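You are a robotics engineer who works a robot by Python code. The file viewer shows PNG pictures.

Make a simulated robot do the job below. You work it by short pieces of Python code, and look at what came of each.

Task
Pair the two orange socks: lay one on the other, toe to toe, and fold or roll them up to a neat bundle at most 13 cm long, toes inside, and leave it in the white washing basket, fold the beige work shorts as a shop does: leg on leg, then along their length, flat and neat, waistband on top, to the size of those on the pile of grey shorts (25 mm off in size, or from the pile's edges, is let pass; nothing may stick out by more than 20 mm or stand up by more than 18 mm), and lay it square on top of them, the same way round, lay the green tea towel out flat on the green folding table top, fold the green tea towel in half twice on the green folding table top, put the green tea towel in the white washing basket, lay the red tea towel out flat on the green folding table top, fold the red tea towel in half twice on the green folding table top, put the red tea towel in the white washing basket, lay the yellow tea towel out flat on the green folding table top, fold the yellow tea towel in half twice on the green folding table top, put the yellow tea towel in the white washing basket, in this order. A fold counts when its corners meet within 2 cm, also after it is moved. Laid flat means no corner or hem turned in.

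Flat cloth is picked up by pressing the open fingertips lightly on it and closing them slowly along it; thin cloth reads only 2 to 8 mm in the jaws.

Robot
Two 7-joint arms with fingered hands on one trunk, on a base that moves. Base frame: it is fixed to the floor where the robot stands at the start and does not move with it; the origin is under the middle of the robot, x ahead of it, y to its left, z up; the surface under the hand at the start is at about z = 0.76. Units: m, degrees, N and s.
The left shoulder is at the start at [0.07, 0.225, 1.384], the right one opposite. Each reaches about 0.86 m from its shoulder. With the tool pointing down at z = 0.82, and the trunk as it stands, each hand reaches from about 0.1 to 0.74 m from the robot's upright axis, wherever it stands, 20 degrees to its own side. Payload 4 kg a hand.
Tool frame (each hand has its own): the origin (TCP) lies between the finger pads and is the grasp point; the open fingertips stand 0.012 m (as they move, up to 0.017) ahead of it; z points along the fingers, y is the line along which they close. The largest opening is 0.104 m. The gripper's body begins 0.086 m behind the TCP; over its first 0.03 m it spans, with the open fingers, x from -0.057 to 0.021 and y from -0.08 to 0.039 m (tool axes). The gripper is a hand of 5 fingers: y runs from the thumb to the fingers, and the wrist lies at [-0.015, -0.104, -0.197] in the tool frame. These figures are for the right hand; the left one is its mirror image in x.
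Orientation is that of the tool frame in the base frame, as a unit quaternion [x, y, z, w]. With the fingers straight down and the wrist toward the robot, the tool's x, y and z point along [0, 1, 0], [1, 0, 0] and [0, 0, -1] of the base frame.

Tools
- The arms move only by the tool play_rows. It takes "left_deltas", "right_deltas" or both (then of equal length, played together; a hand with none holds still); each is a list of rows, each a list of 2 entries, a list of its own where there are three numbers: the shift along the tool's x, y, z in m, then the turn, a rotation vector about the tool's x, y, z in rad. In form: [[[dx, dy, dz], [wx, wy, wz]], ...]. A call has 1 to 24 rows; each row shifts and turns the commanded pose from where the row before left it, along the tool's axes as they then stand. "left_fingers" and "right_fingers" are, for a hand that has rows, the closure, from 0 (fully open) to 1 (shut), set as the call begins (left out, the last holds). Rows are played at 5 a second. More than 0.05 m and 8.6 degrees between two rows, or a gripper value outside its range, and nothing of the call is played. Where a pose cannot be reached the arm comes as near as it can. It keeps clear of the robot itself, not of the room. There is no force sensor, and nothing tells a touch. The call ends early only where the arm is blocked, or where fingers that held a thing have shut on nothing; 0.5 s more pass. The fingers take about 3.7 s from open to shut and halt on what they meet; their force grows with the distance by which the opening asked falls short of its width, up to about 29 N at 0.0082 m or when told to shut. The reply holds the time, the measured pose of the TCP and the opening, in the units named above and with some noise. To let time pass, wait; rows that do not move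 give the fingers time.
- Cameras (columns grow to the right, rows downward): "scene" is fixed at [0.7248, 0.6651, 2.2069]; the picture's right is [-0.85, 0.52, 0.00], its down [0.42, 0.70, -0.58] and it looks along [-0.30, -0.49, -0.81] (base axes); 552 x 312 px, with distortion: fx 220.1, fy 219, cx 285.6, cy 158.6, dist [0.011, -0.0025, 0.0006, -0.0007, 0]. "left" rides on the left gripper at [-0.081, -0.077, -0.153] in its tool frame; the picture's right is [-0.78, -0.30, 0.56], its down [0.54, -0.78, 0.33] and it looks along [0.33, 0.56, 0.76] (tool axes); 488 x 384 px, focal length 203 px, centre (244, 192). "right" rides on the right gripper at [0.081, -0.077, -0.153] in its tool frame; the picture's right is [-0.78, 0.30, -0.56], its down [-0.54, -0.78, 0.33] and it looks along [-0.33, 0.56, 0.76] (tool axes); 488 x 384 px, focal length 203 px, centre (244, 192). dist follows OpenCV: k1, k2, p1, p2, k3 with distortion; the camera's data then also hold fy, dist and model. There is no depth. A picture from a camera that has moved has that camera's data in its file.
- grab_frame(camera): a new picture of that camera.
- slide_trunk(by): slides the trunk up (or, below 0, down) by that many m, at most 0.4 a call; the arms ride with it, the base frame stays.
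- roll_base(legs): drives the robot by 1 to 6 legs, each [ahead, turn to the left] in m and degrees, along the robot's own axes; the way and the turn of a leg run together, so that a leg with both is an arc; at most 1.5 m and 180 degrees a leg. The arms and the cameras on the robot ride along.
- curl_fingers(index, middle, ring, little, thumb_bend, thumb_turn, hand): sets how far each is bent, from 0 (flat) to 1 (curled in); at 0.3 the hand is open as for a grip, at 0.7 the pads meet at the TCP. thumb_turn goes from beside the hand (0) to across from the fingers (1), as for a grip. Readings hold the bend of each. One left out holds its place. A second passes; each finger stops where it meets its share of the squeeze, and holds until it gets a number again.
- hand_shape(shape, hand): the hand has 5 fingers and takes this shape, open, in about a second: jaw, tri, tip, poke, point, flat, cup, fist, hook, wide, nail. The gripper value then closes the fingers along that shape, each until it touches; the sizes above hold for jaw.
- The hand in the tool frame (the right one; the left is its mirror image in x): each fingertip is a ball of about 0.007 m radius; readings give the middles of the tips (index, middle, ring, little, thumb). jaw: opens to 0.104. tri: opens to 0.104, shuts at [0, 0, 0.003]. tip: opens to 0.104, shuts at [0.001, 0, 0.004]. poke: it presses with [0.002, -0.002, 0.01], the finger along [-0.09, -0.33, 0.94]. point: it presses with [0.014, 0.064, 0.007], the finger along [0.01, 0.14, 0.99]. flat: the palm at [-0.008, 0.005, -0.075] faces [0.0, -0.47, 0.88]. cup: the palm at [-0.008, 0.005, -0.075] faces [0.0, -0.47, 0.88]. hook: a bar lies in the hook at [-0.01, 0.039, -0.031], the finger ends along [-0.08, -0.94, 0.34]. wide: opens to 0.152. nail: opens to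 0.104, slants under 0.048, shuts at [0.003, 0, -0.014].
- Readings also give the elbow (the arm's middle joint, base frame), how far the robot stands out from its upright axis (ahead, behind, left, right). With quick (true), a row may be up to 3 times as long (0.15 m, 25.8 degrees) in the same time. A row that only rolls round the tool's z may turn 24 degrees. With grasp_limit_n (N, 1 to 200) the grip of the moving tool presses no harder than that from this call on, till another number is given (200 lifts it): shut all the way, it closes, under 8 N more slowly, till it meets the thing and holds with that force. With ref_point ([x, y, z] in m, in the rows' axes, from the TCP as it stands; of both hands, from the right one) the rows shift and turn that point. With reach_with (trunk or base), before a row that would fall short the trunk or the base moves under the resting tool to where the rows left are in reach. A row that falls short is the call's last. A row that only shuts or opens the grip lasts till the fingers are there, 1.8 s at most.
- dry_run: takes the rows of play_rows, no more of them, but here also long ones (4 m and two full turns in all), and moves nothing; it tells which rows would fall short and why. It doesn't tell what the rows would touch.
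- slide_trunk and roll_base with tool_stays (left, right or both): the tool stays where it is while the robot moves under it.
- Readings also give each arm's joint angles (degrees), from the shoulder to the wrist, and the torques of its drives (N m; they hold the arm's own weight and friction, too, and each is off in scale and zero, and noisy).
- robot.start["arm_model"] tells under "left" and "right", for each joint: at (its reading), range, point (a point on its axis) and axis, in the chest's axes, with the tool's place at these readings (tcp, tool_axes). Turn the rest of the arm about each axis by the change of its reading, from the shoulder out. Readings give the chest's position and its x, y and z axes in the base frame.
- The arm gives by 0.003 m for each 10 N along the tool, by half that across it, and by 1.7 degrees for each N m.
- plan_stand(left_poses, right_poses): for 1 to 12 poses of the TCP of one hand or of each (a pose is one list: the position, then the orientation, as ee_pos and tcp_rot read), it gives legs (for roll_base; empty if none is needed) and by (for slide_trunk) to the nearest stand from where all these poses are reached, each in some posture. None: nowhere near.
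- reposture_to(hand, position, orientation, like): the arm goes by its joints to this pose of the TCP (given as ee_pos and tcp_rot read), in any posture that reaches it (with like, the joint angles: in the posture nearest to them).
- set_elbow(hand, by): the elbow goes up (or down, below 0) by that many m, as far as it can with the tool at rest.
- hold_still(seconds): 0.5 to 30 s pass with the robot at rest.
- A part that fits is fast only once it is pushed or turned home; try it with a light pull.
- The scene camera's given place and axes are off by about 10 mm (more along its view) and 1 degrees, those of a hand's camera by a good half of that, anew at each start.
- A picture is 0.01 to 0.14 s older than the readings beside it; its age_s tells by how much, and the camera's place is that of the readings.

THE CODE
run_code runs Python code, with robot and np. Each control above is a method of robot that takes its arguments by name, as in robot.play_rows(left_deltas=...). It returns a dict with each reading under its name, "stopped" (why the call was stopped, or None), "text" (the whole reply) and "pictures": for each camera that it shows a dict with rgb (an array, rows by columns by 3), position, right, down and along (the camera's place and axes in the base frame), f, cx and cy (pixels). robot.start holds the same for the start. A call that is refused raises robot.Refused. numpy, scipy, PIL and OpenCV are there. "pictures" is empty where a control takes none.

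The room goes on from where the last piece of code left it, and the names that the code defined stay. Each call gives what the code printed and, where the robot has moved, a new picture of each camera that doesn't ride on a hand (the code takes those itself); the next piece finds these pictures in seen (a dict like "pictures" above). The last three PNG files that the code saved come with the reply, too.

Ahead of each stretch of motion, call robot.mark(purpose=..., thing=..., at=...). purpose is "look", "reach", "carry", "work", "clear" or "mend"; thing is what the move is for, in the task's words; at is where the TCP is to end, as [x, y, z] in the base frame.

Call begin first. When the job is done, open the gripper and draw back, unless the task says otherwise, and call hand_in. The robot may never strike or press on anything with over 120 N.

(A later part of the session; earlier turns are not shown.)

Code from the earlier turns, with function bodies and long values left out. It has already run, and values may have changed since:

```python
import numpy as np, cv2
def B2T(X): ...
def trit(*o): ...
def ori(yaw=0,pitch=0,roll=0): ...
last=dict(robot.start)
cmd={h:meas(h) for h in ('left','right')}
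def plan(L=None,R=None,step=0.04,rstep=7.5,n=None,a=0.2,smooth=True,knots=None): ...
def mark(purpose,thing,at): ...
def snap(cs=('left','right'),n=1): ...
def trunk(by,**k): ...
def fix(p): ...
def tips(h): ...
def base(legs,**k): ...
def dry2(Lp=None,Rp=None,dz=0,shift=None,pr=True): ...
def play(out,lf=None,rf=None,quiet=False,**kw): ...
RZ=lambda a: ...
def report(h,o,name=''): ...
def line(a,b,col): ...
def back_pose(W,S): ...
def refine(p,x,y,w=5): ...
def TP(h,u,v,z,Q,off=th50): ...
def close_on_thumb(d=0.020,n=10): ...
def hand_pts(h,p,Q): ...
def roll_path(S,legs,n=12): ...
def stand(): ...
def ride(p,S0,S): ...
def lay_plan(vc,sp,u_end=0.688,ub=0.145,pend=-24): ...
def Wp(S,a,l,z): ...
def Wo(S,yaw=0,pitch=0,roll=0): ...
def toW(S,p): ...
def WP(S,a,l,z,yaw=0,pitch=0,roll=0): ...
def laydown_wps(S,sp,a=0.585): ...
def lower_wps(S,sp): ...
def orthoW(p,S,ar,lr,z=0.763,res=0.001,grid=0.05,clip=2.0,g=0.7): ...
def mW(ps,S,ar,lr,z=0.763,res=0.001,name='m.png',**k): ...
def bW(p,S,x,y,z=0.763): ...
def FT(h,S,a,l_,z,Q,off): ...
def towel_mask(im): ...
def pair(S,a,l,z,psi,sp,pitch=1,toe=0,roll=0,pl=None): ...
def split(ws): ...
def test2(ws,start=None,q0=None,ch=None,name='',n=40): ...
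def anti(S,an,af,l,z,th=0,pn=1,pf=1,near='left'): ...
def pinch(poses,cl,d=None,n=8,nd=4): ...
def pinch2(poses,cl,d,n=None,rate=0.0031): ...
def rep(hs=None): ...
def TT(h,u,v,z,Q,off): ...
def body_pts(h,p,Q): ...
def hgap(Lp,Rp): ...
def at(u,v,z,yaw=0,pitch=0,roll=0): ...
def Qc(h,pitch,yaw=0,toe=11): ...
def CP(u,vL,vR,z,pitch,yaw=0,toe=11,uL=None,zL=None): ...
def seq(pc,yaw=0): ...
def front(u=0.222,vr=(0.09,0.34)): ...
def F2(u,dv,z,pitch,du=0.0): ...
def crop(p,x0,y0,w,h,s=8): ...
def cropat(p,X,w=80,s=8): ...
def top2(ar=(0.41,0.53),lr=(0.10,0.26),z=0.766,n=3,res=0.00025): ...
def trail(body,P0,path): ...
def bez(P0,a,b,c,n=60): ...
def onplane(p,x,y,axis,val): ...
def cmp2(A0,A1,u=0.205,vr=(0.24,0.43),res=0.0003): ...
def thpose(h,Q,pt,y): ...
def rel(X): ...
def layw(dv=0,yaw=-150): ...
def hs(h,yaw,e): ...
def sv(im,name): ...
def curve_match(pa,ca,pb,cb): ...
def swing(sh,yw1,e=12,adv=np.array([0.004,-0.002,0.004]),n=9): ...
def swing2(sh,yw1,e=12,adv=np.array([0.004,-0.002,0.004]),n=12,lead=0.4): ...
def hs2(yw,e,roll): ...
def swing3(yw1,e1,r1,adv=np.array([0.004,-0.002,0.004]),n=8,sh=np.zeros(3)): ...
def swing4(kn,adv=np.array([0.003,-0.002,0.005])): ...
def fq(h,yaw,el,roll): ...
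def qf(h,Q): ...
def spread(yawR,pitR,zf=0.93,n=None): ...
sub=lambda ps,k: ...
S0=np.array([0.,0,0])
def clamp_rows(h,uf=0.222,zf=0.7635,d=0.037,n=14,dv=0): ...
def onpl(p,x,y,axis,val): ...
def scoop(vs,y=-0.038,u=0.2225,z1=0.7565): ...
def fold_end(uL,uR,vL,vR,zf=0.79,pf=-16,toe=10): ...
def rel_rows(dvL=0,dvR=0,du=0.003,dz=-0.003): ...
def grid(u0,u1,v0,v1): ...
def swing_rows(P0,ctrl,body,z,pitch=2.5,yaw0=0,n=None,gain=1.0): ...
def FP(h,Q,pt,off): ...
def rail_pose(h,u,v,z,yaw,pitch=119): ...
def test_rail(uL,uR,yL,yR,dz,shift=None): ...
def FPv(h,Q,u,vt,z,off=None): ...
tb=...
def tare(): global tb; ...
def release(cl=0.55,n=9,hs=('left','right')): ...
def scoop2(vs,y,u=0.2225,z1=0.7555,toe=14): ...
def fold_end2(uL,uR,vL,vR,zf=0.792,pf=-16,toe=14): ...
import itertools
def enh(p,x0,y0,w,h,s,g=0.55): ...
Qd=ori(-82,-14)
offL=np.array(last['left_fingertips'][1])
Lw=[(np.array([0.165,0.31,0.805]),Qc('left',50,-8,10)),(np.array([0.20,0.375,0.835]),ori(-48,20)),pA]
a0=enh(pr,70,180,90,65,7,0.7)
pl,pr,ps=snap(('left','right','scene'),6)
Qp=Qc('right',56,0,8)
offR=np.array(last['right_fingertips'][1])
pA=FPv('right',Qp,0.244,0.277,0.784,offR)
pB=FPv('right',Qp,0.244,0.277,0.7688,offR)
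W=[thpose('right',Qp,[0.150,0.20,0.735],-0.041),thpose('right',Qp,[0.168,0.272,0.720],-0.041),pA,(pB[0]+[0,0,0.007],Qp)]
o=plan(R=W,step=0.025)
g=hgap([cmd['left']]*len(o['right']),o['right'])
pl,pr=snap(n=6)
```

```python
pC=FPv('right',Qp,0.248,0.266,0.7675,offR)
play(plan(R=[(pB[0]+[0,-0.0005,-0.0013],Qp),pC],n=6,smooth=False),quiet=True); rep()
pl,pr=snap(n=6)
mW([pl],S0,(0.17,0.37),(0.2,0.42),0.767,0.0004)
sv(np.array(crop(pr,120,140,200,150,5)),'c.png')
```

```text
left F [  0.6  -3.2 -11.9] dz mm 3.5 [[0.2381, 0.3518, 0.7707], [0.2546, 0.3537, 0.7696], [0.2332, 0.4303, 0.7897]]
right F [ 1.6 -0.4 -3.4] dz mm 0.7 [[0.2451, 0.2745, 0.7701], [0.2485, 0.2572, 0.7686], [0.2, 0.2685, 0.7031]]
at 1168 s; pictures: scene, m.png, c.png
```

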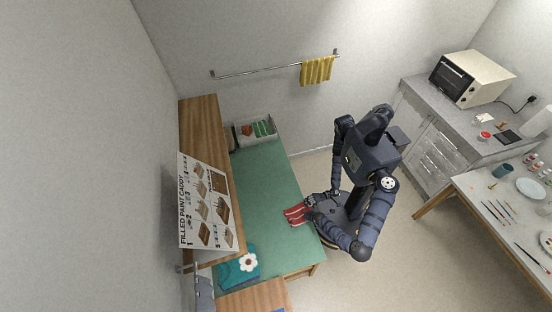

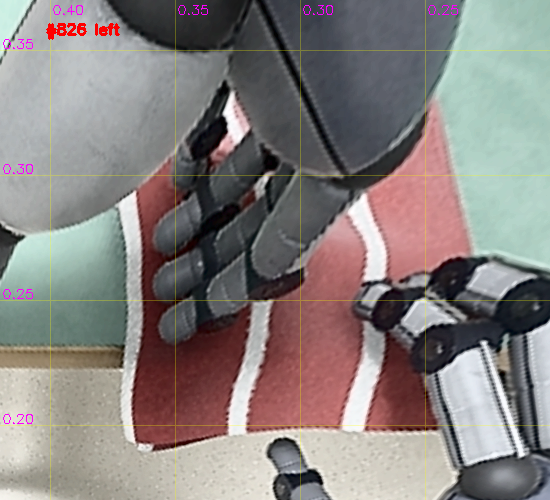

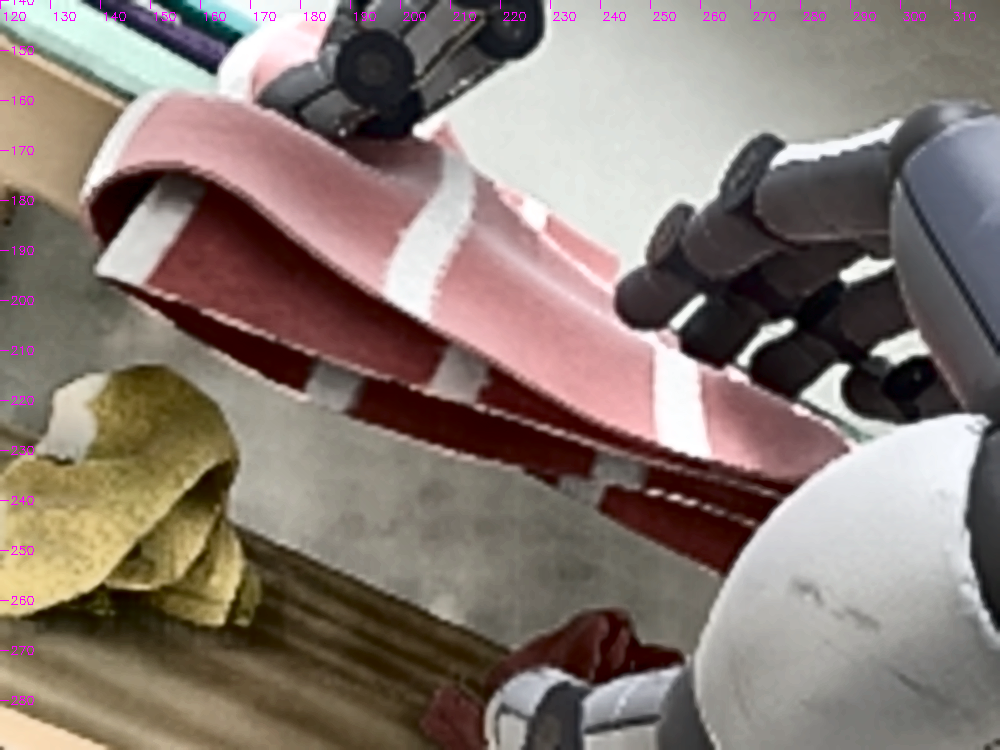

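```python
p,Q=cmd['right']
W=[(p+[0,0,0.014],Q),(p+[-0.04,-0.012,0.026],Q),(np.array([0.165,0.19,0.78]),Qc('right',55,0,11))]
o=plan(R=W,step=0.025,smooth=False)
g=hgap([cmd['left']]*len(o['right']),o['right']); print(g,len(o['right']))
if dry2(None,o['right']): play(o,quiet=True)
pl,pr=snap(n=8)
mW([pl],S0,(0.17,0.37),(0.2,0.42),0.767,0.0004)
sv(np.array(crop(pr,40,130,200,150,6)),'c.png')
```

```text
0.04190274856319191 7
   every row is in reach
at 1171 s; pictures: scene, m.png, c.png
```

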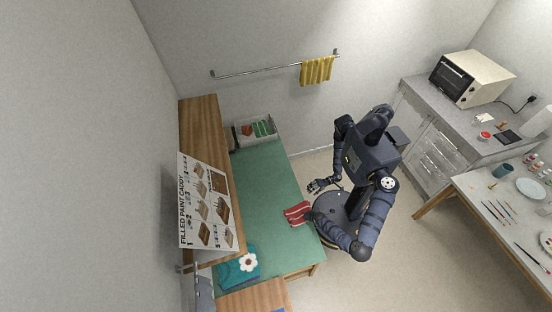

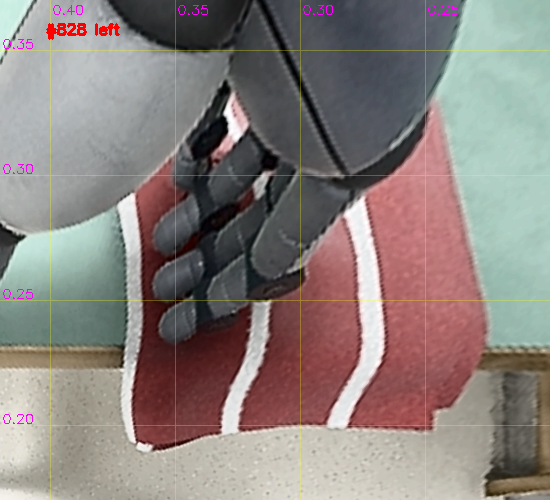

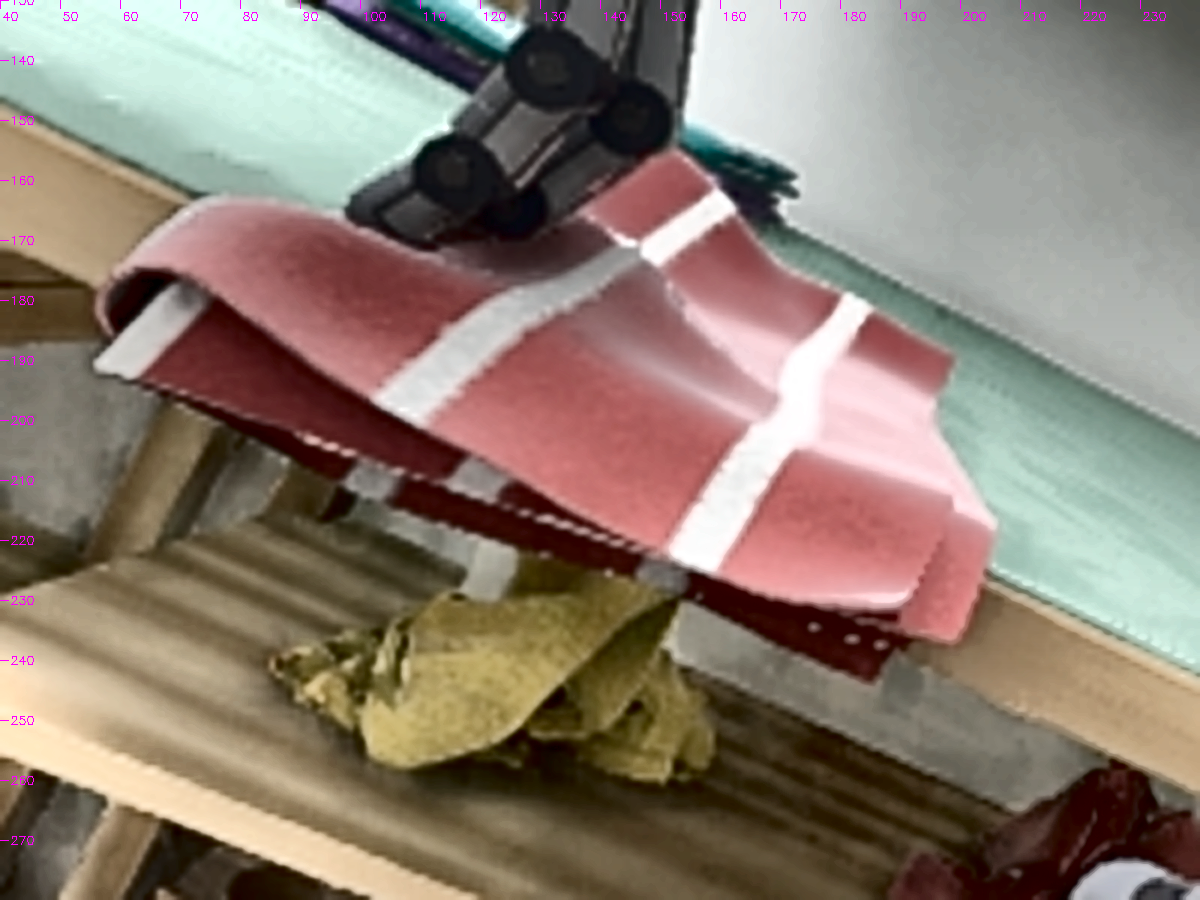

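```python
p,Q=cmd['left']
mark('reach','red tea towel',[0.22,0.265,0.786])
Lw=[(p+[0,0,0.014],Q),(p+[-0.004,0.002,0.035],Q),(np.array([0.20,0.375,0.835]),ori(-45,24)),(np.array([0.160,0.335,0.79]),Qc('left',58,0,13))]
o=plan(L=Lw)
Rw=[(np.array([0.160,0.115,0.79]),Qc('right',55,0,14))]
o=plan(L=Lw,R=Rw)
g=hgap(o['left'],o['right']); print(g)
if g>0.015 and dry2(o['left'],o['right']): play(o,quiet=True)
pl,pr,ps=snap(('left','right','scene'),10)
sv(np.array(crop(pl,230,150,170,130,7)),'h.png')
sv(np.array(crop(pr,10,140,170,120,7)),'c.png')
mW([ps],S0,(0.17,0.47),(0.2,0.47),0.767,0.0006)
```

```text
0.09172398549648399
   every row is in reach
at 1176 s; pictures: scene, h.png, c.png, m.png
```

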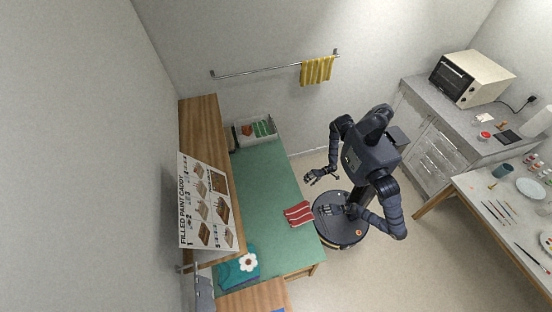

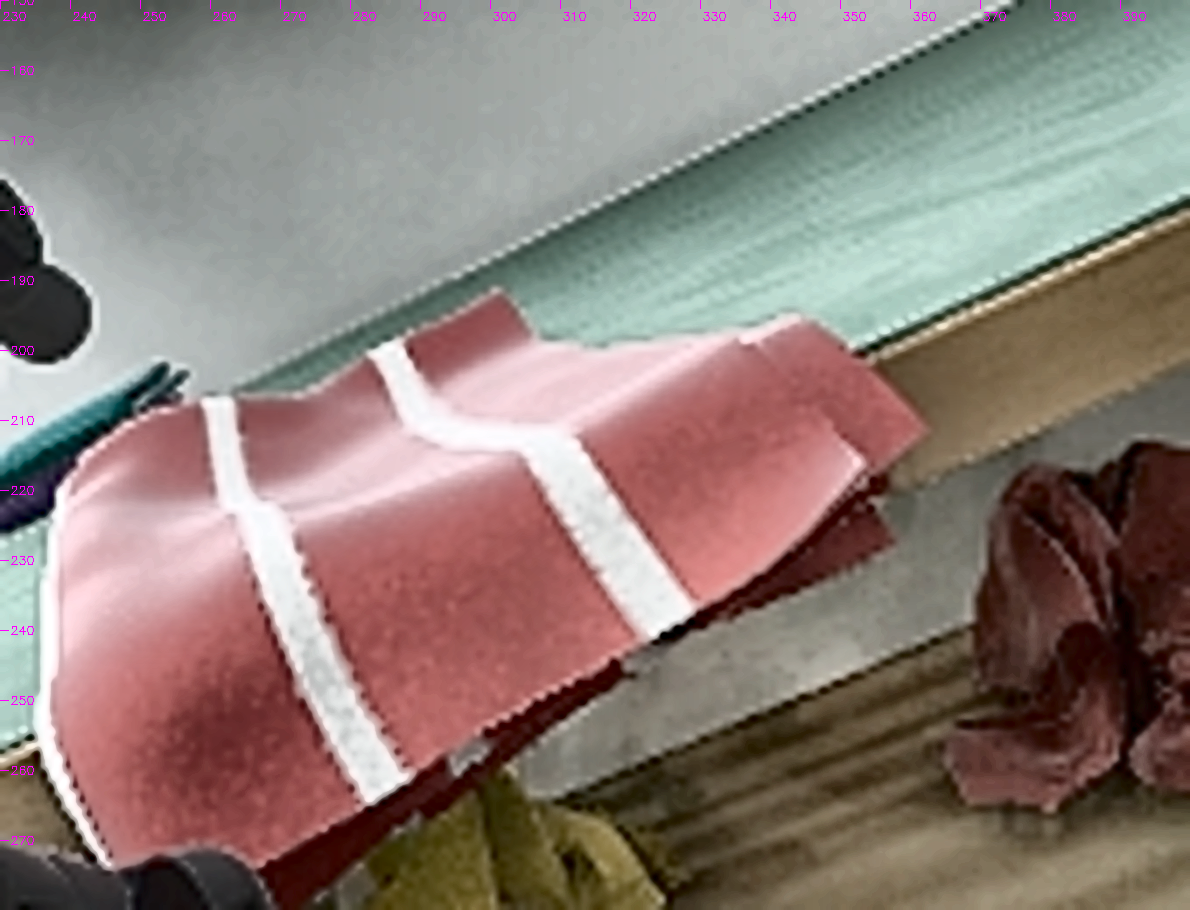

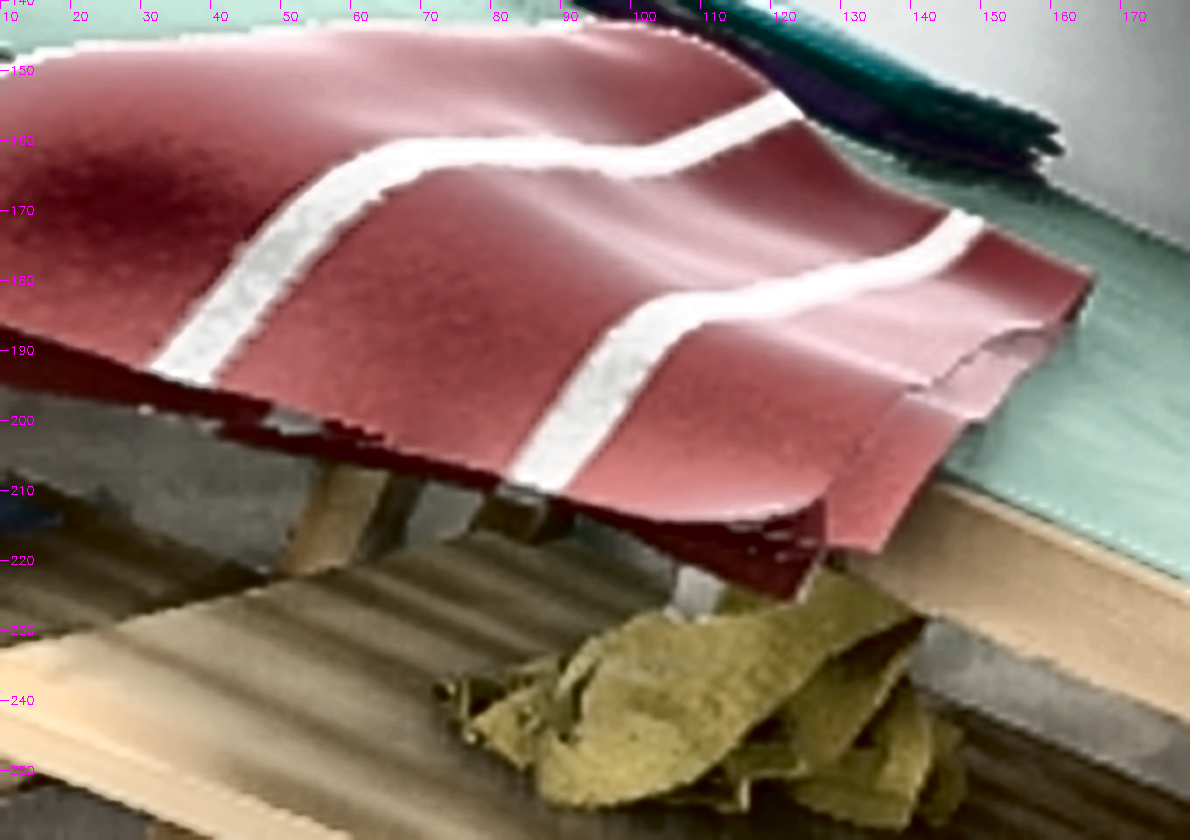

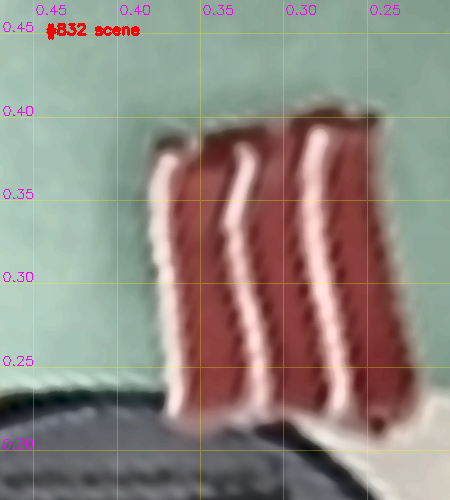

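```python
C={}
for nm,a,b in (('L4',(353.5,216),(127,211)),('L3',(362.7,211.5),(135.5,218.8)),('L2',(357,221),(126,220)),('L1',(358,228),(123.5,226)),('L4s1',(325.5,239.5),(86.5,209.8))):
    C[nm],e=trit((pl,*a),(pr,*b)); print(nm,C[nm].round(4),e)
for a,b in itertools.combinations(['L1','L2','L3','L4'],2): print(a,b,round(np.linalg.norm(C[a]-C[b])*100,2))
sv(np.hstack([enh(pl,315,190,55,55,12,0.5),enh(pr,95,185,55,55,12,0.5)]),'c.png')
```

```text
L4 [0.2181 0.2334 0.7485] [0.0005, 0.0005]
L3 [0.2202 0.2222 0.746 ] [0.0017, 0.0017]
L2 [0.2222 0.2313 0.7393] [0.0013, 0.0013]
L1 [0.2275 0.2324 0.73  ] [0.0015, 0.0015]
L4s1 [0.2152 0.2696 0.736 ] [0.0023, 0.0023]
L1 L2 1.07
L1 L3 2.03
L1 L4 2.08
L2 L3 1.15
L2 L4 1.03
L3 L4 1.16
at 1176 s; pictures: c.png
```

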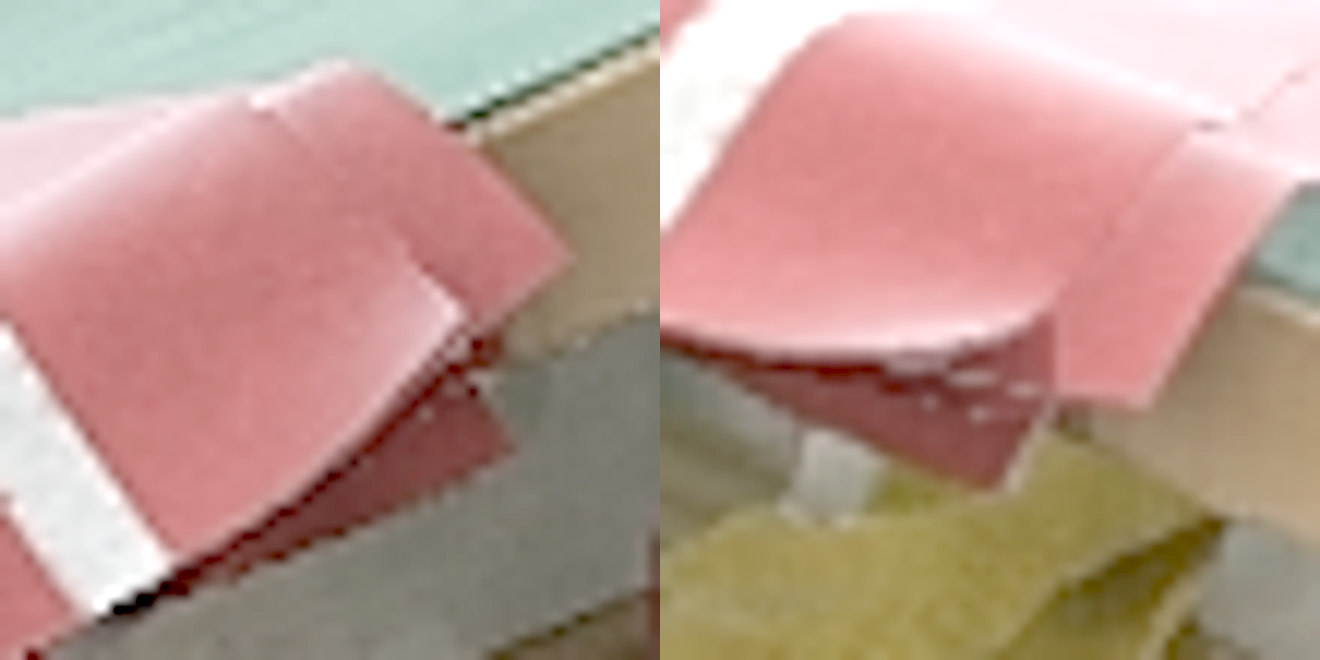

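```python
yt=last['left_fingertips'][4][1]; print(yt)
vt=0.263
Qt=Qc('left',78,0,13)
W=[thpose('left',Qc('left',68,0,13),[0.165,0.29,0.730],yt),thpose('left',Qt,[0.190,vt,0.719],yt),thpose('left',Qt,[0.226,vt,0.719],yt)]
o=plan(L=W,n=9,smooth=False)
o['left']+=[thpose('left',Qt,[u,vt,z],yt) for u,z in ([0.2275,0.7235],[0.2255,0.728],[0.2205,0.733],[0.2155,0.739],[0.2115,0.7455],[0.209,0.752],[0.208,0.7565])]
g=hgap(o['left'],[cmd['right']]*len(o['left'])); print(g)
tare()
if g>0.015 and dry2(o['left'],None): play(o,quiet=True)
rep(['left'])
pl,pr=snap(n=10)
sv(np.hstack([enh(pl,215,215,90,80,8,0.7),enh(pr,65,155,90,80,8,0.7)]),'c.png')
```

```text
-0.041
0.07248786682769674
   every row is in reach
left F [ 7.9 -7.8 -1.6] dz mm -0.5 [[0.2244, 0.2569, 0.8351], [0.228, 0.2735, 0.8352], [0.2082, 0.2629, 0.756]]
at 1179 s; pictures: scene, c.png
```

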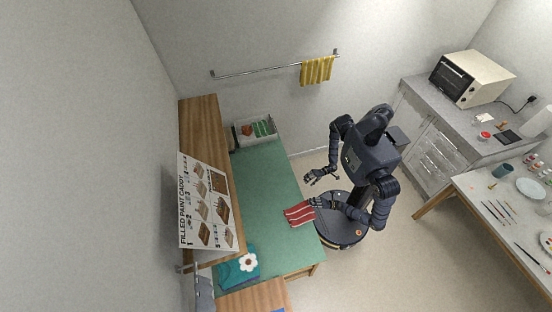

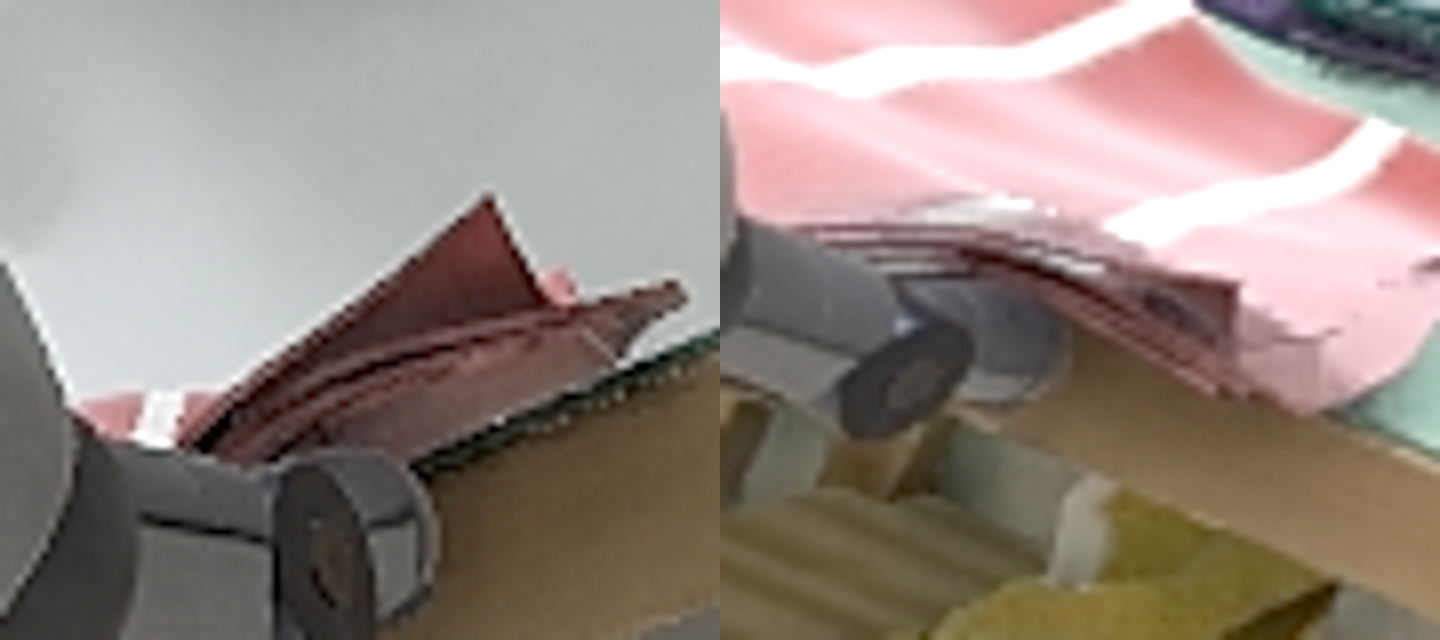

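```python
for nm,a,b in (('L4',(276.3,239.4),(129.8,190.4)),('L3',(300.5,251.5),(138.5,206.5)),('L1',(288.5,255.5),(127,203.5))):
    X,e=trit((pl,*a),(pr,*b)); print(nm,X.round(4),e)
o=plan(L=[thpose('left',Qc('left',74,0,13),[0.2175,vt,0.7555],yt)],n=4)
play(o,quiet=True); rep(['left'])
pl,pr=snap(n=10)
sv(np.hstack([enh(pl,215,215,90,80,8,0.7),enh(pr,65,155,90,80,8,0.7)]),'c.png')
```

```text
L4 [0.1946 0.234  0.7776] [0.0018, 0.0018]
L3 [0.2052 0.2228 0.7637] [0.002, 0.002]
L1 [0.1953 0.231  0.7644] [0.0018, 0.0018]
left F [ 7.4 -6.8 -1.3] dz mm -0.3 [[0.2389, 0.256, 0.833], [0.2426, 0.2727, 0.8329], [0.2175, 0.2624, 0.7552]]
at 1180 s; pictures: scene, c.png
```

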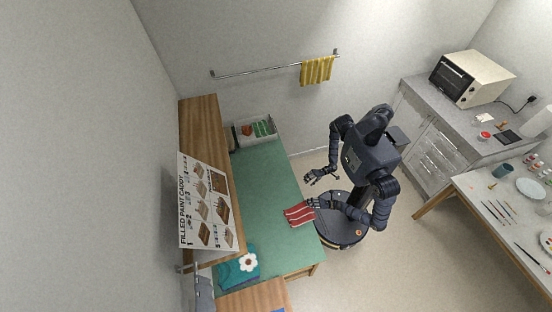

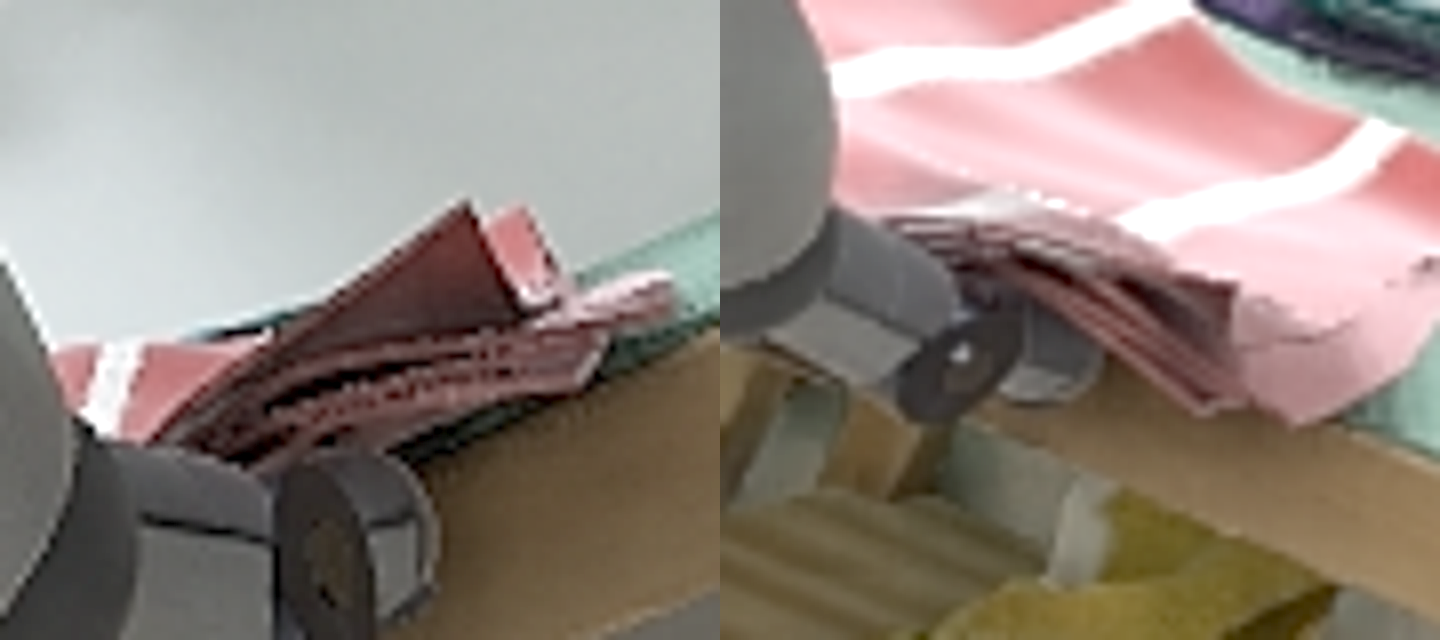

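```python
n=13; poses=[]; tp=np.array([0.2175,vt,0.7555])
for i in range(n):
    y=min(yt+0.0031*(i+1),-0.0115); s=min(1,(i+1)/9)
    poses.append(thpose('left',Qc('left',74-10*s,0,13),tp,y))
g=hgap(poses,[cmd['right']]*n); print(g)
if g>0.015 and dry2(poses,None):
    try: play({'left':poses},lf=1.0,quiet=True)
    except RuntimeError as e: print(e)
print(tips('left').round(4),last['left_finger_gap'])
pl,pr=snap(n=8)
sv(np.hstack([enh(pl,205,185,90,80,8,0.7),enh(pr,65,155,90,80,8,0.7)]),'c.png')
```

```text
0.06260204264652658
   every row is in reach
[[0.2254 0.2559 0.7719]
 [0.2294 0.2735 0.772 ]
 [0.2289 0.2906 0.7691]
 [0.2376 0.3075 0.8081]
 [0.2199 0.2628 0.7585]] 0.0
at 1184 s; pictures: scene, c.png
```

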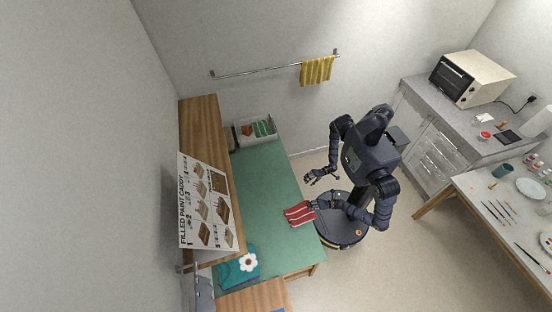

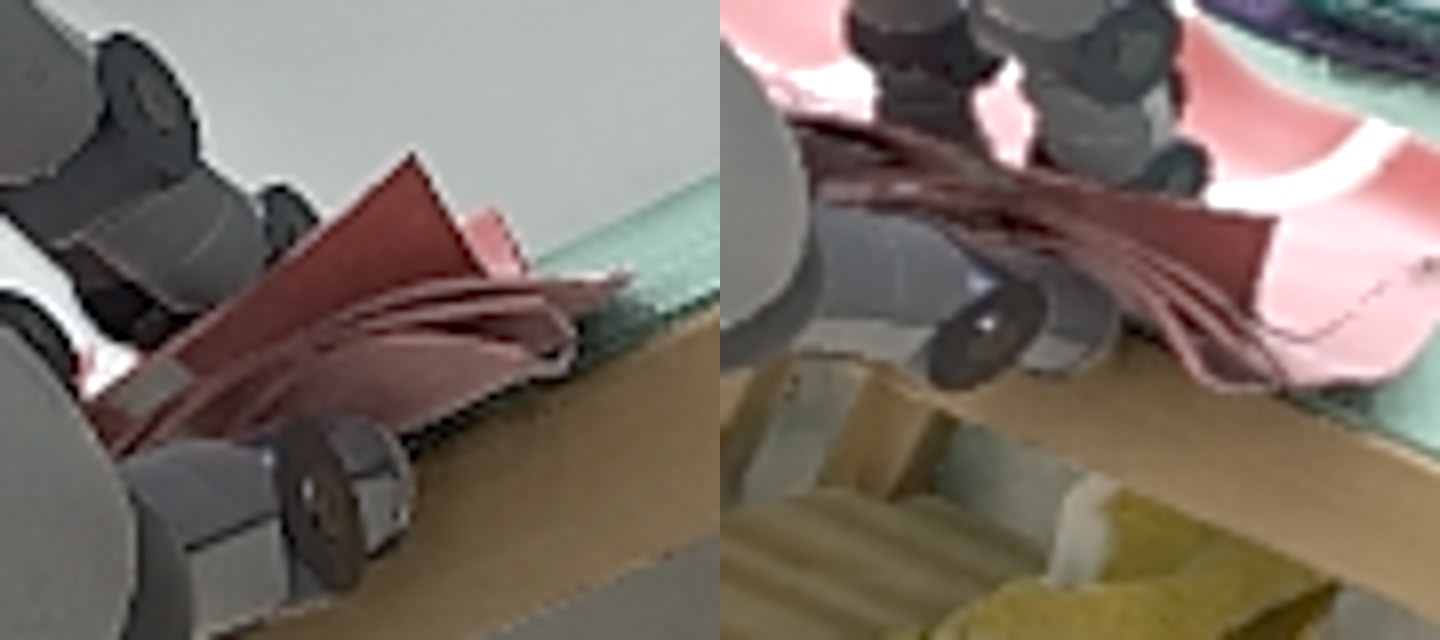

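```python
v0=cmd['left'][0][1]; print(cmd['left'][0])
b=last['robot x, y, heading']; Sb=np.r_[B2T([b[0],b[1],0])[:2],b[2]+14.3]; print(Sb)
from scipy.optimize import least_squares
def legs_to(S,G):
    da=G[2]-S[2]
    f=lambda x: roll_path(S,[[x[0],da],[x[1],0]],60)[-1][:2]-np.array(G[:2])
    x=least_squares(f,[0.25,0.05]).x; return [[float(x[0]),float(da)],[float(x[1]),0.0]]
GB=(0.07,0.036,-69.4)
lg=legs_to(Sb,GB); print(lg)
Lw=[(np.array([0.228,v0,0.795]),Qc('left',54,0,15)),(np.array([0.255,v0+0.005,0.875]),Qc('left',34,0,18)),(np.array([0.29,v0+0.025,0.96]),Qc('left',18,-8,25)),(np.array([0.305,v0+0.055,1.028]),Qc('left',12,-19,34))]
Rw=[(np.array([0.19,0.05,0.84]),Qc('right',52,0,13)),(np.array([0.234,-0.005,0.908]),Qc('right',45,0,11))]
o=plan(L=Lw,R=Rw,step=0.025,rstep=6)
print(len(o['left']),hgap(o['left'],o['right']))
mark('carry','red tea towel',[0.315,-0.565,0.82])
if dry2(o['left'],o['right']):
    play(o,quiet=True)
    trunk(0.042)
pl,pr,ps=snap(('left','right','scene'),3)
sv(np.hstack([pl['rgb'],pr['rgb']]),'h.png')
```

```text
[0.2199 0.2637 0.7671]
[-0.1365  0.2456 -0.4   ]
[[0.2243666036192208, -69.0], [0.09491041794257973, 0.0]]
17 0.06174079089559349
   every row is in reach
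left T [0.3054 0.3178 1.0695] ypr [-18.8  12.  -34. ] err mm [0. 0. 0.] gap 0.0 elbow [0.052 0.711 1.081] q [26.1, 47.7, -33.2, 132.6, 53.1, -56.5, 48.4]
right T [ 0.2351 -0.0045  0.9487] ypr [-0.2 44.7 11.2] err mm [0. 0. 0.] gap 0.066 elbow [-0.099 -0.287  1.177] q [-24.8, 73.5, -41.2, 132.2, -75.8, -55.4, 128.2]
 t 1188.7 base [-0.0716, 0.2717, -14.7] chest [-0.1359  0.2499  1.2799] stopped None
at 1189 s; pictures: scene, h.png
```

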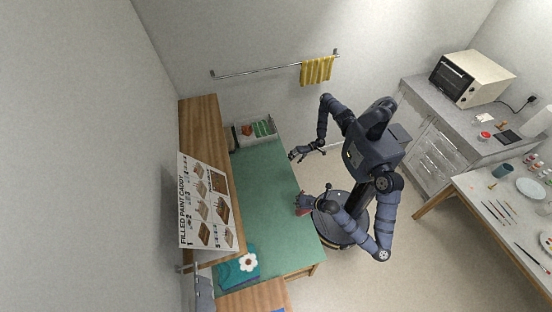

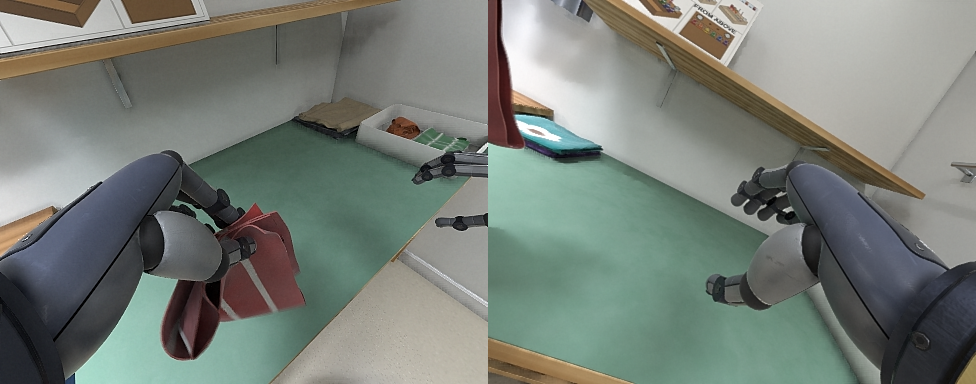

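```python
el=B2T(last['left_elbow']); rel=RZ(-Sb[2])[:2,:2]@(el[:2]-Sb[:2])
pth=roll_path(Sb,lg); E=np.array([p[:2]+RZ(p[2])[:2,:2]@rel for p in pth]); print(E[:,0].max(),el[2])
if E[:,0].max()<0.585:
    base(lg)
pl,pr,ps=snap(('left','right','scene'),4)
sv(np.hstack([pl['rgb'],pr['rgb']]),'h.png')
mW([pl,pr,ps],S0,(0.2,0.6),(-0.7,-0.35),0.775,0.001)
```

```text
0.5720046113657766 1.081
left T [ 0.2858 -0.3515  1.0705] ypr [-88.9  12.  -34. ] err mm [0. 0. 0.] gap 0.0 elbow [0.568 0.022 1.082] q [26.3, 47.9, -33.1, 132.4, 54.0, -56.1, 47.7]
right T [-0.0416 -0.3969  0.9496] ypr [-69.9  45.   11.1] err mm [0. 0. 0.] gap 0.066 elbow [-0.422 -0.182  1.177] q [-24.9, 73.4, -41.2, 132.1, -76.2, -55.4, 128.4]
 t 1194.5 base [0.0765, 0.017, -84.6] chest [0.0692 0.0396 1.2799] stopped None
base T [0.0699 0.0354] -70.3
at 1195 s; pictures: scene, h.png, m.png
```

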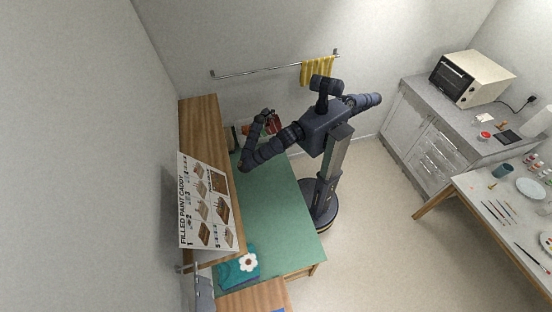

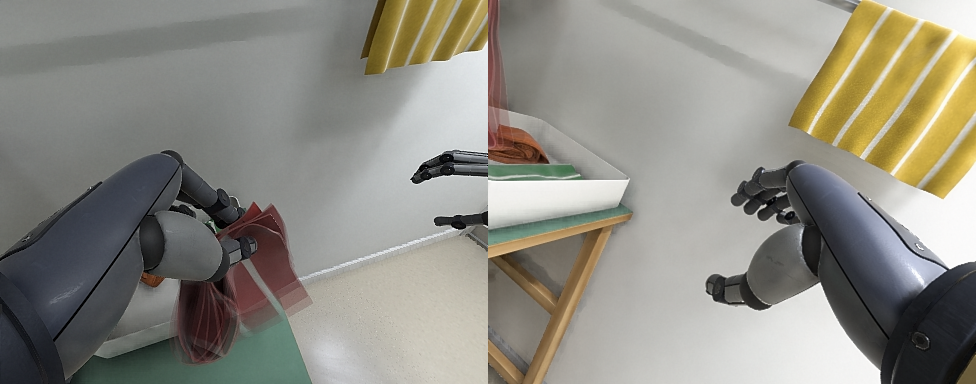

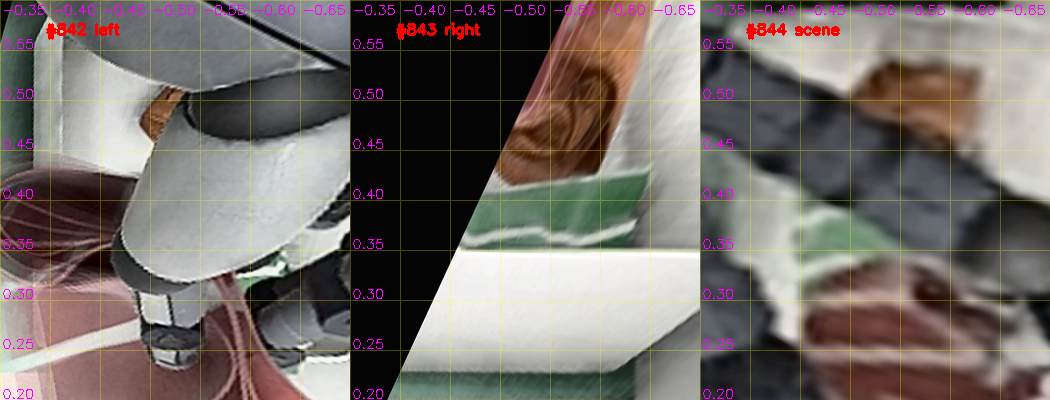

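```python
Lw=[(np.array([0.335,-0.395,1.068]),Qc('left',10,-100,32)),(np.array([0.368,-0.418,1.055]),Qc('left',8,-110,30)),(np.array([0.368,-0.420,1.012]),Qc('left',8,-110,30))]
o=plan(L=Lw,step=0.012,rstep=3.5)
print(len(o['left']))
if dry2(o['left'],None): play(o)
print(B2T(last['left_elbow']))
pl,pr,ps=snap(('left','right','scene'),2)
sv(np.hstack([pl['rgb'],pr['rgb']]),'h.png')
sv(np.array(crop(ps,220,95,80,70,10)),'s.png')
```

```text
19
   every row is in reach
left T [ 0.3687 -0.4213  1.0112] ypr [-110.     7.9  -29.9] err mm [ 0.7 -1.3 -0.8] gap 0.0 elbow [ 0.562 -0.04   1.093] q [39.2, 41.9, -37.1, 95.5, 88.8, -62.6, -4.2]
 t 1201.5 base [0.0765, 0.017, -84.6] chest [0.0695 0.0383 1.2799] stopped None
[ 0.5624 -0.0403  1.093 ]
at 1202 s; pictures: scene, h.png, s.png
```

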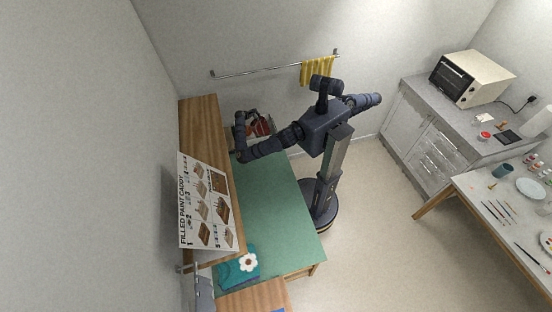

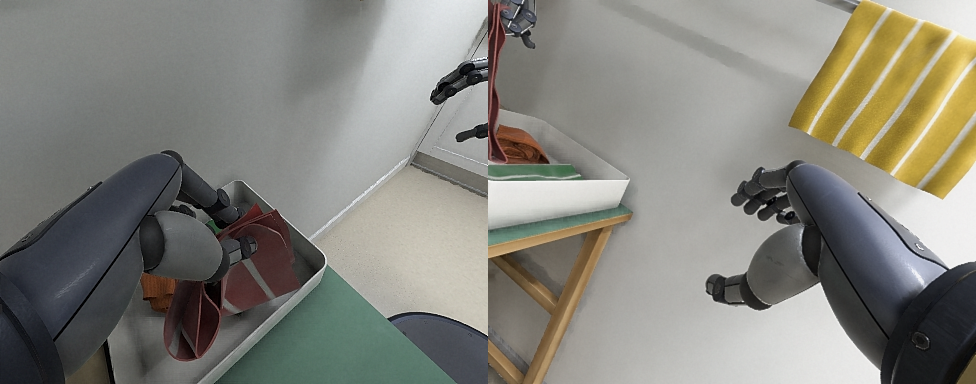

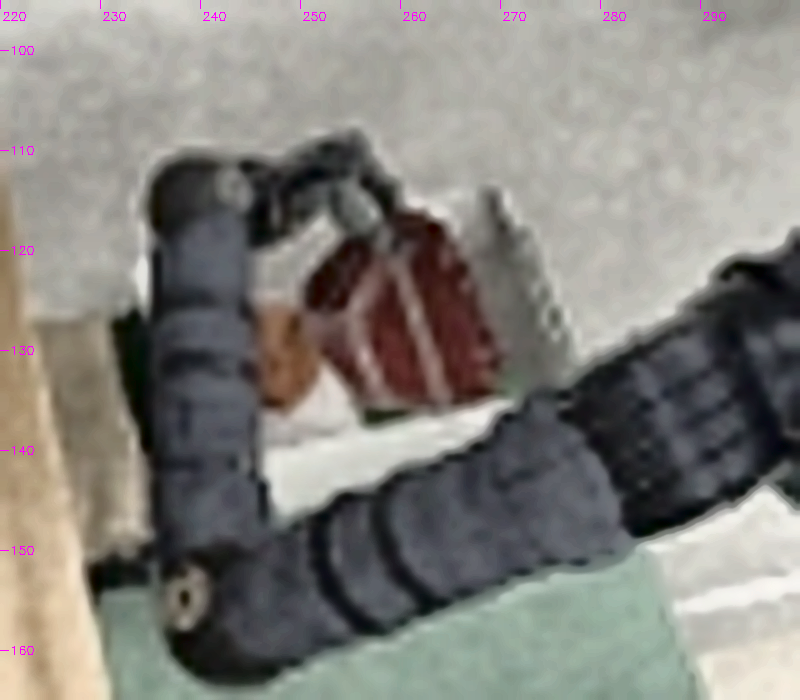

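```python
pl,pr,ps=snap(('left','right','scene'),6)
sv(np.array(crop(pl,140,170,200,200,5)),'c.png')
print(trit((pl,301,288),(ps,270.3,134)))
print('s1 bottom',trit((pl,272,297),(ps,264.3,135.5)))
print('s2 bottom',trit((pl,232,313),(ps,258,135.5)))
print('crease top',trit((pl,178,358),(ps,252.5,126)))
sv(np.array(crop(pr,0,60,160,160,5)),'h.png')
```

```text
(array([ 0.3202, -0.3864,  0.8566]), [0.0003, 0.0003])
s1 bottom (array([ 0.3621, -0.4073,  0.8332]), [0.0058, 0.0058])
s2 bottom (array([ 0.4164, -0.4298,  0.8249]), [0.0007, 0.0007])
crease top (array([ 0.4513, -0.3822,  0.997 ]), [0.0009, 0.0009])
at 1202 s; pictures: c.png, h.png
```

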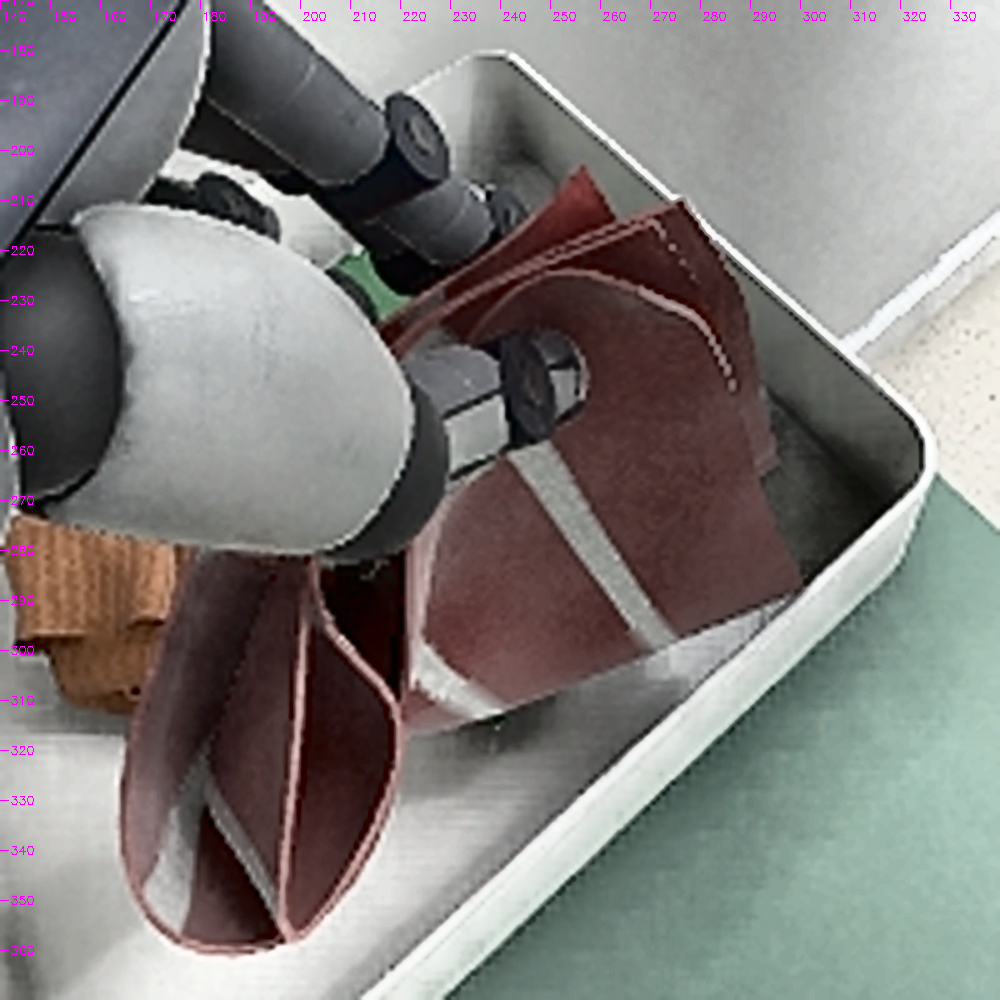

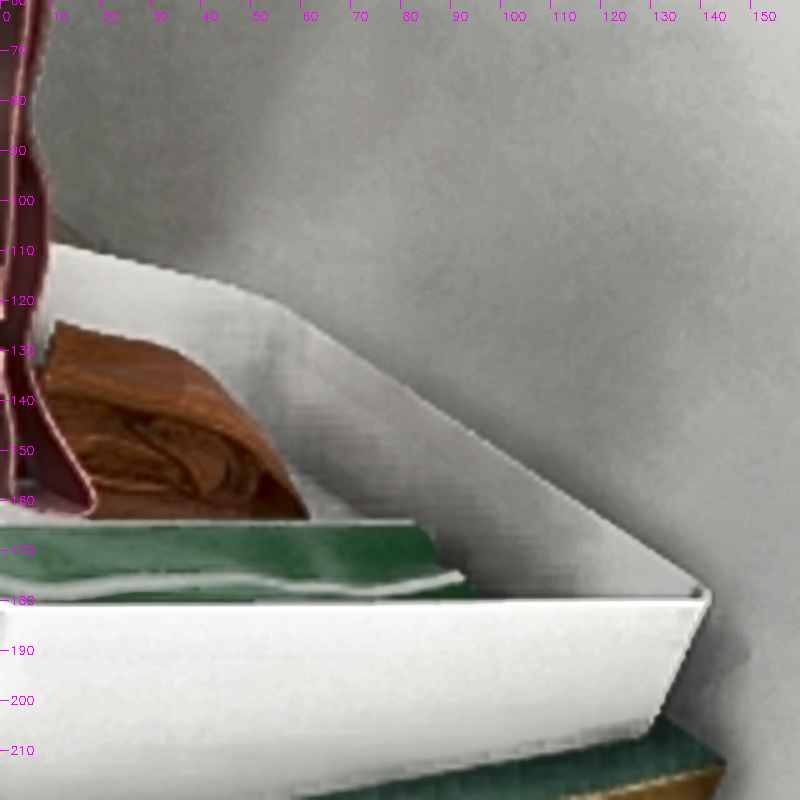

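```python
LAY=[(0.368,-0.432,0.995,5,-110,29),(0.365,-0.446,0.958,2,-109,27),(0.357,-0.467,0.927,1,-107,24),(0.343,-0.506,0.887,1,-103,20),(0.328,-0.547,0.847,3,-100,15),(0.318,-0.574,0.817,6,-98,10)]
LW=[(np.array(w[:3]),Qc('left',*w[3:])) for w in LAY]
o=plan(L=LW[:3],step=0.012,rstep=3.5)
if dry2(o['left']+LW[3:],None): play(o)
pl,pr,ps=snap(('left','right','scene'),4)
sv(np.array(crop(pl,120,140,280,240,4)),'c.png')
sv(np.hstack([np.array(crop(ps,220,95,80,70,8)),np.array(crop(pr,0,70,140,140,4))]),'s.png')
```

```text
every row is in reach
left T [ 0.3567 -0.4681  0.9263] ypr [-107.2    0.8  -24.2] err mm [-0.3 -1.1 -0.7] gap 0.0 elbow [ 0.527 -0.088  1.078] q [42.6, 31.9, -45.4, 82.0, 75.6, -60.2, -3.0]
 t 1204.7 base [0.0765, 0.017, -84.6] chest [0.0695 0.0382 1.2799] stopped None
at 1205 s; pictures: scene, c.png, s.png
```

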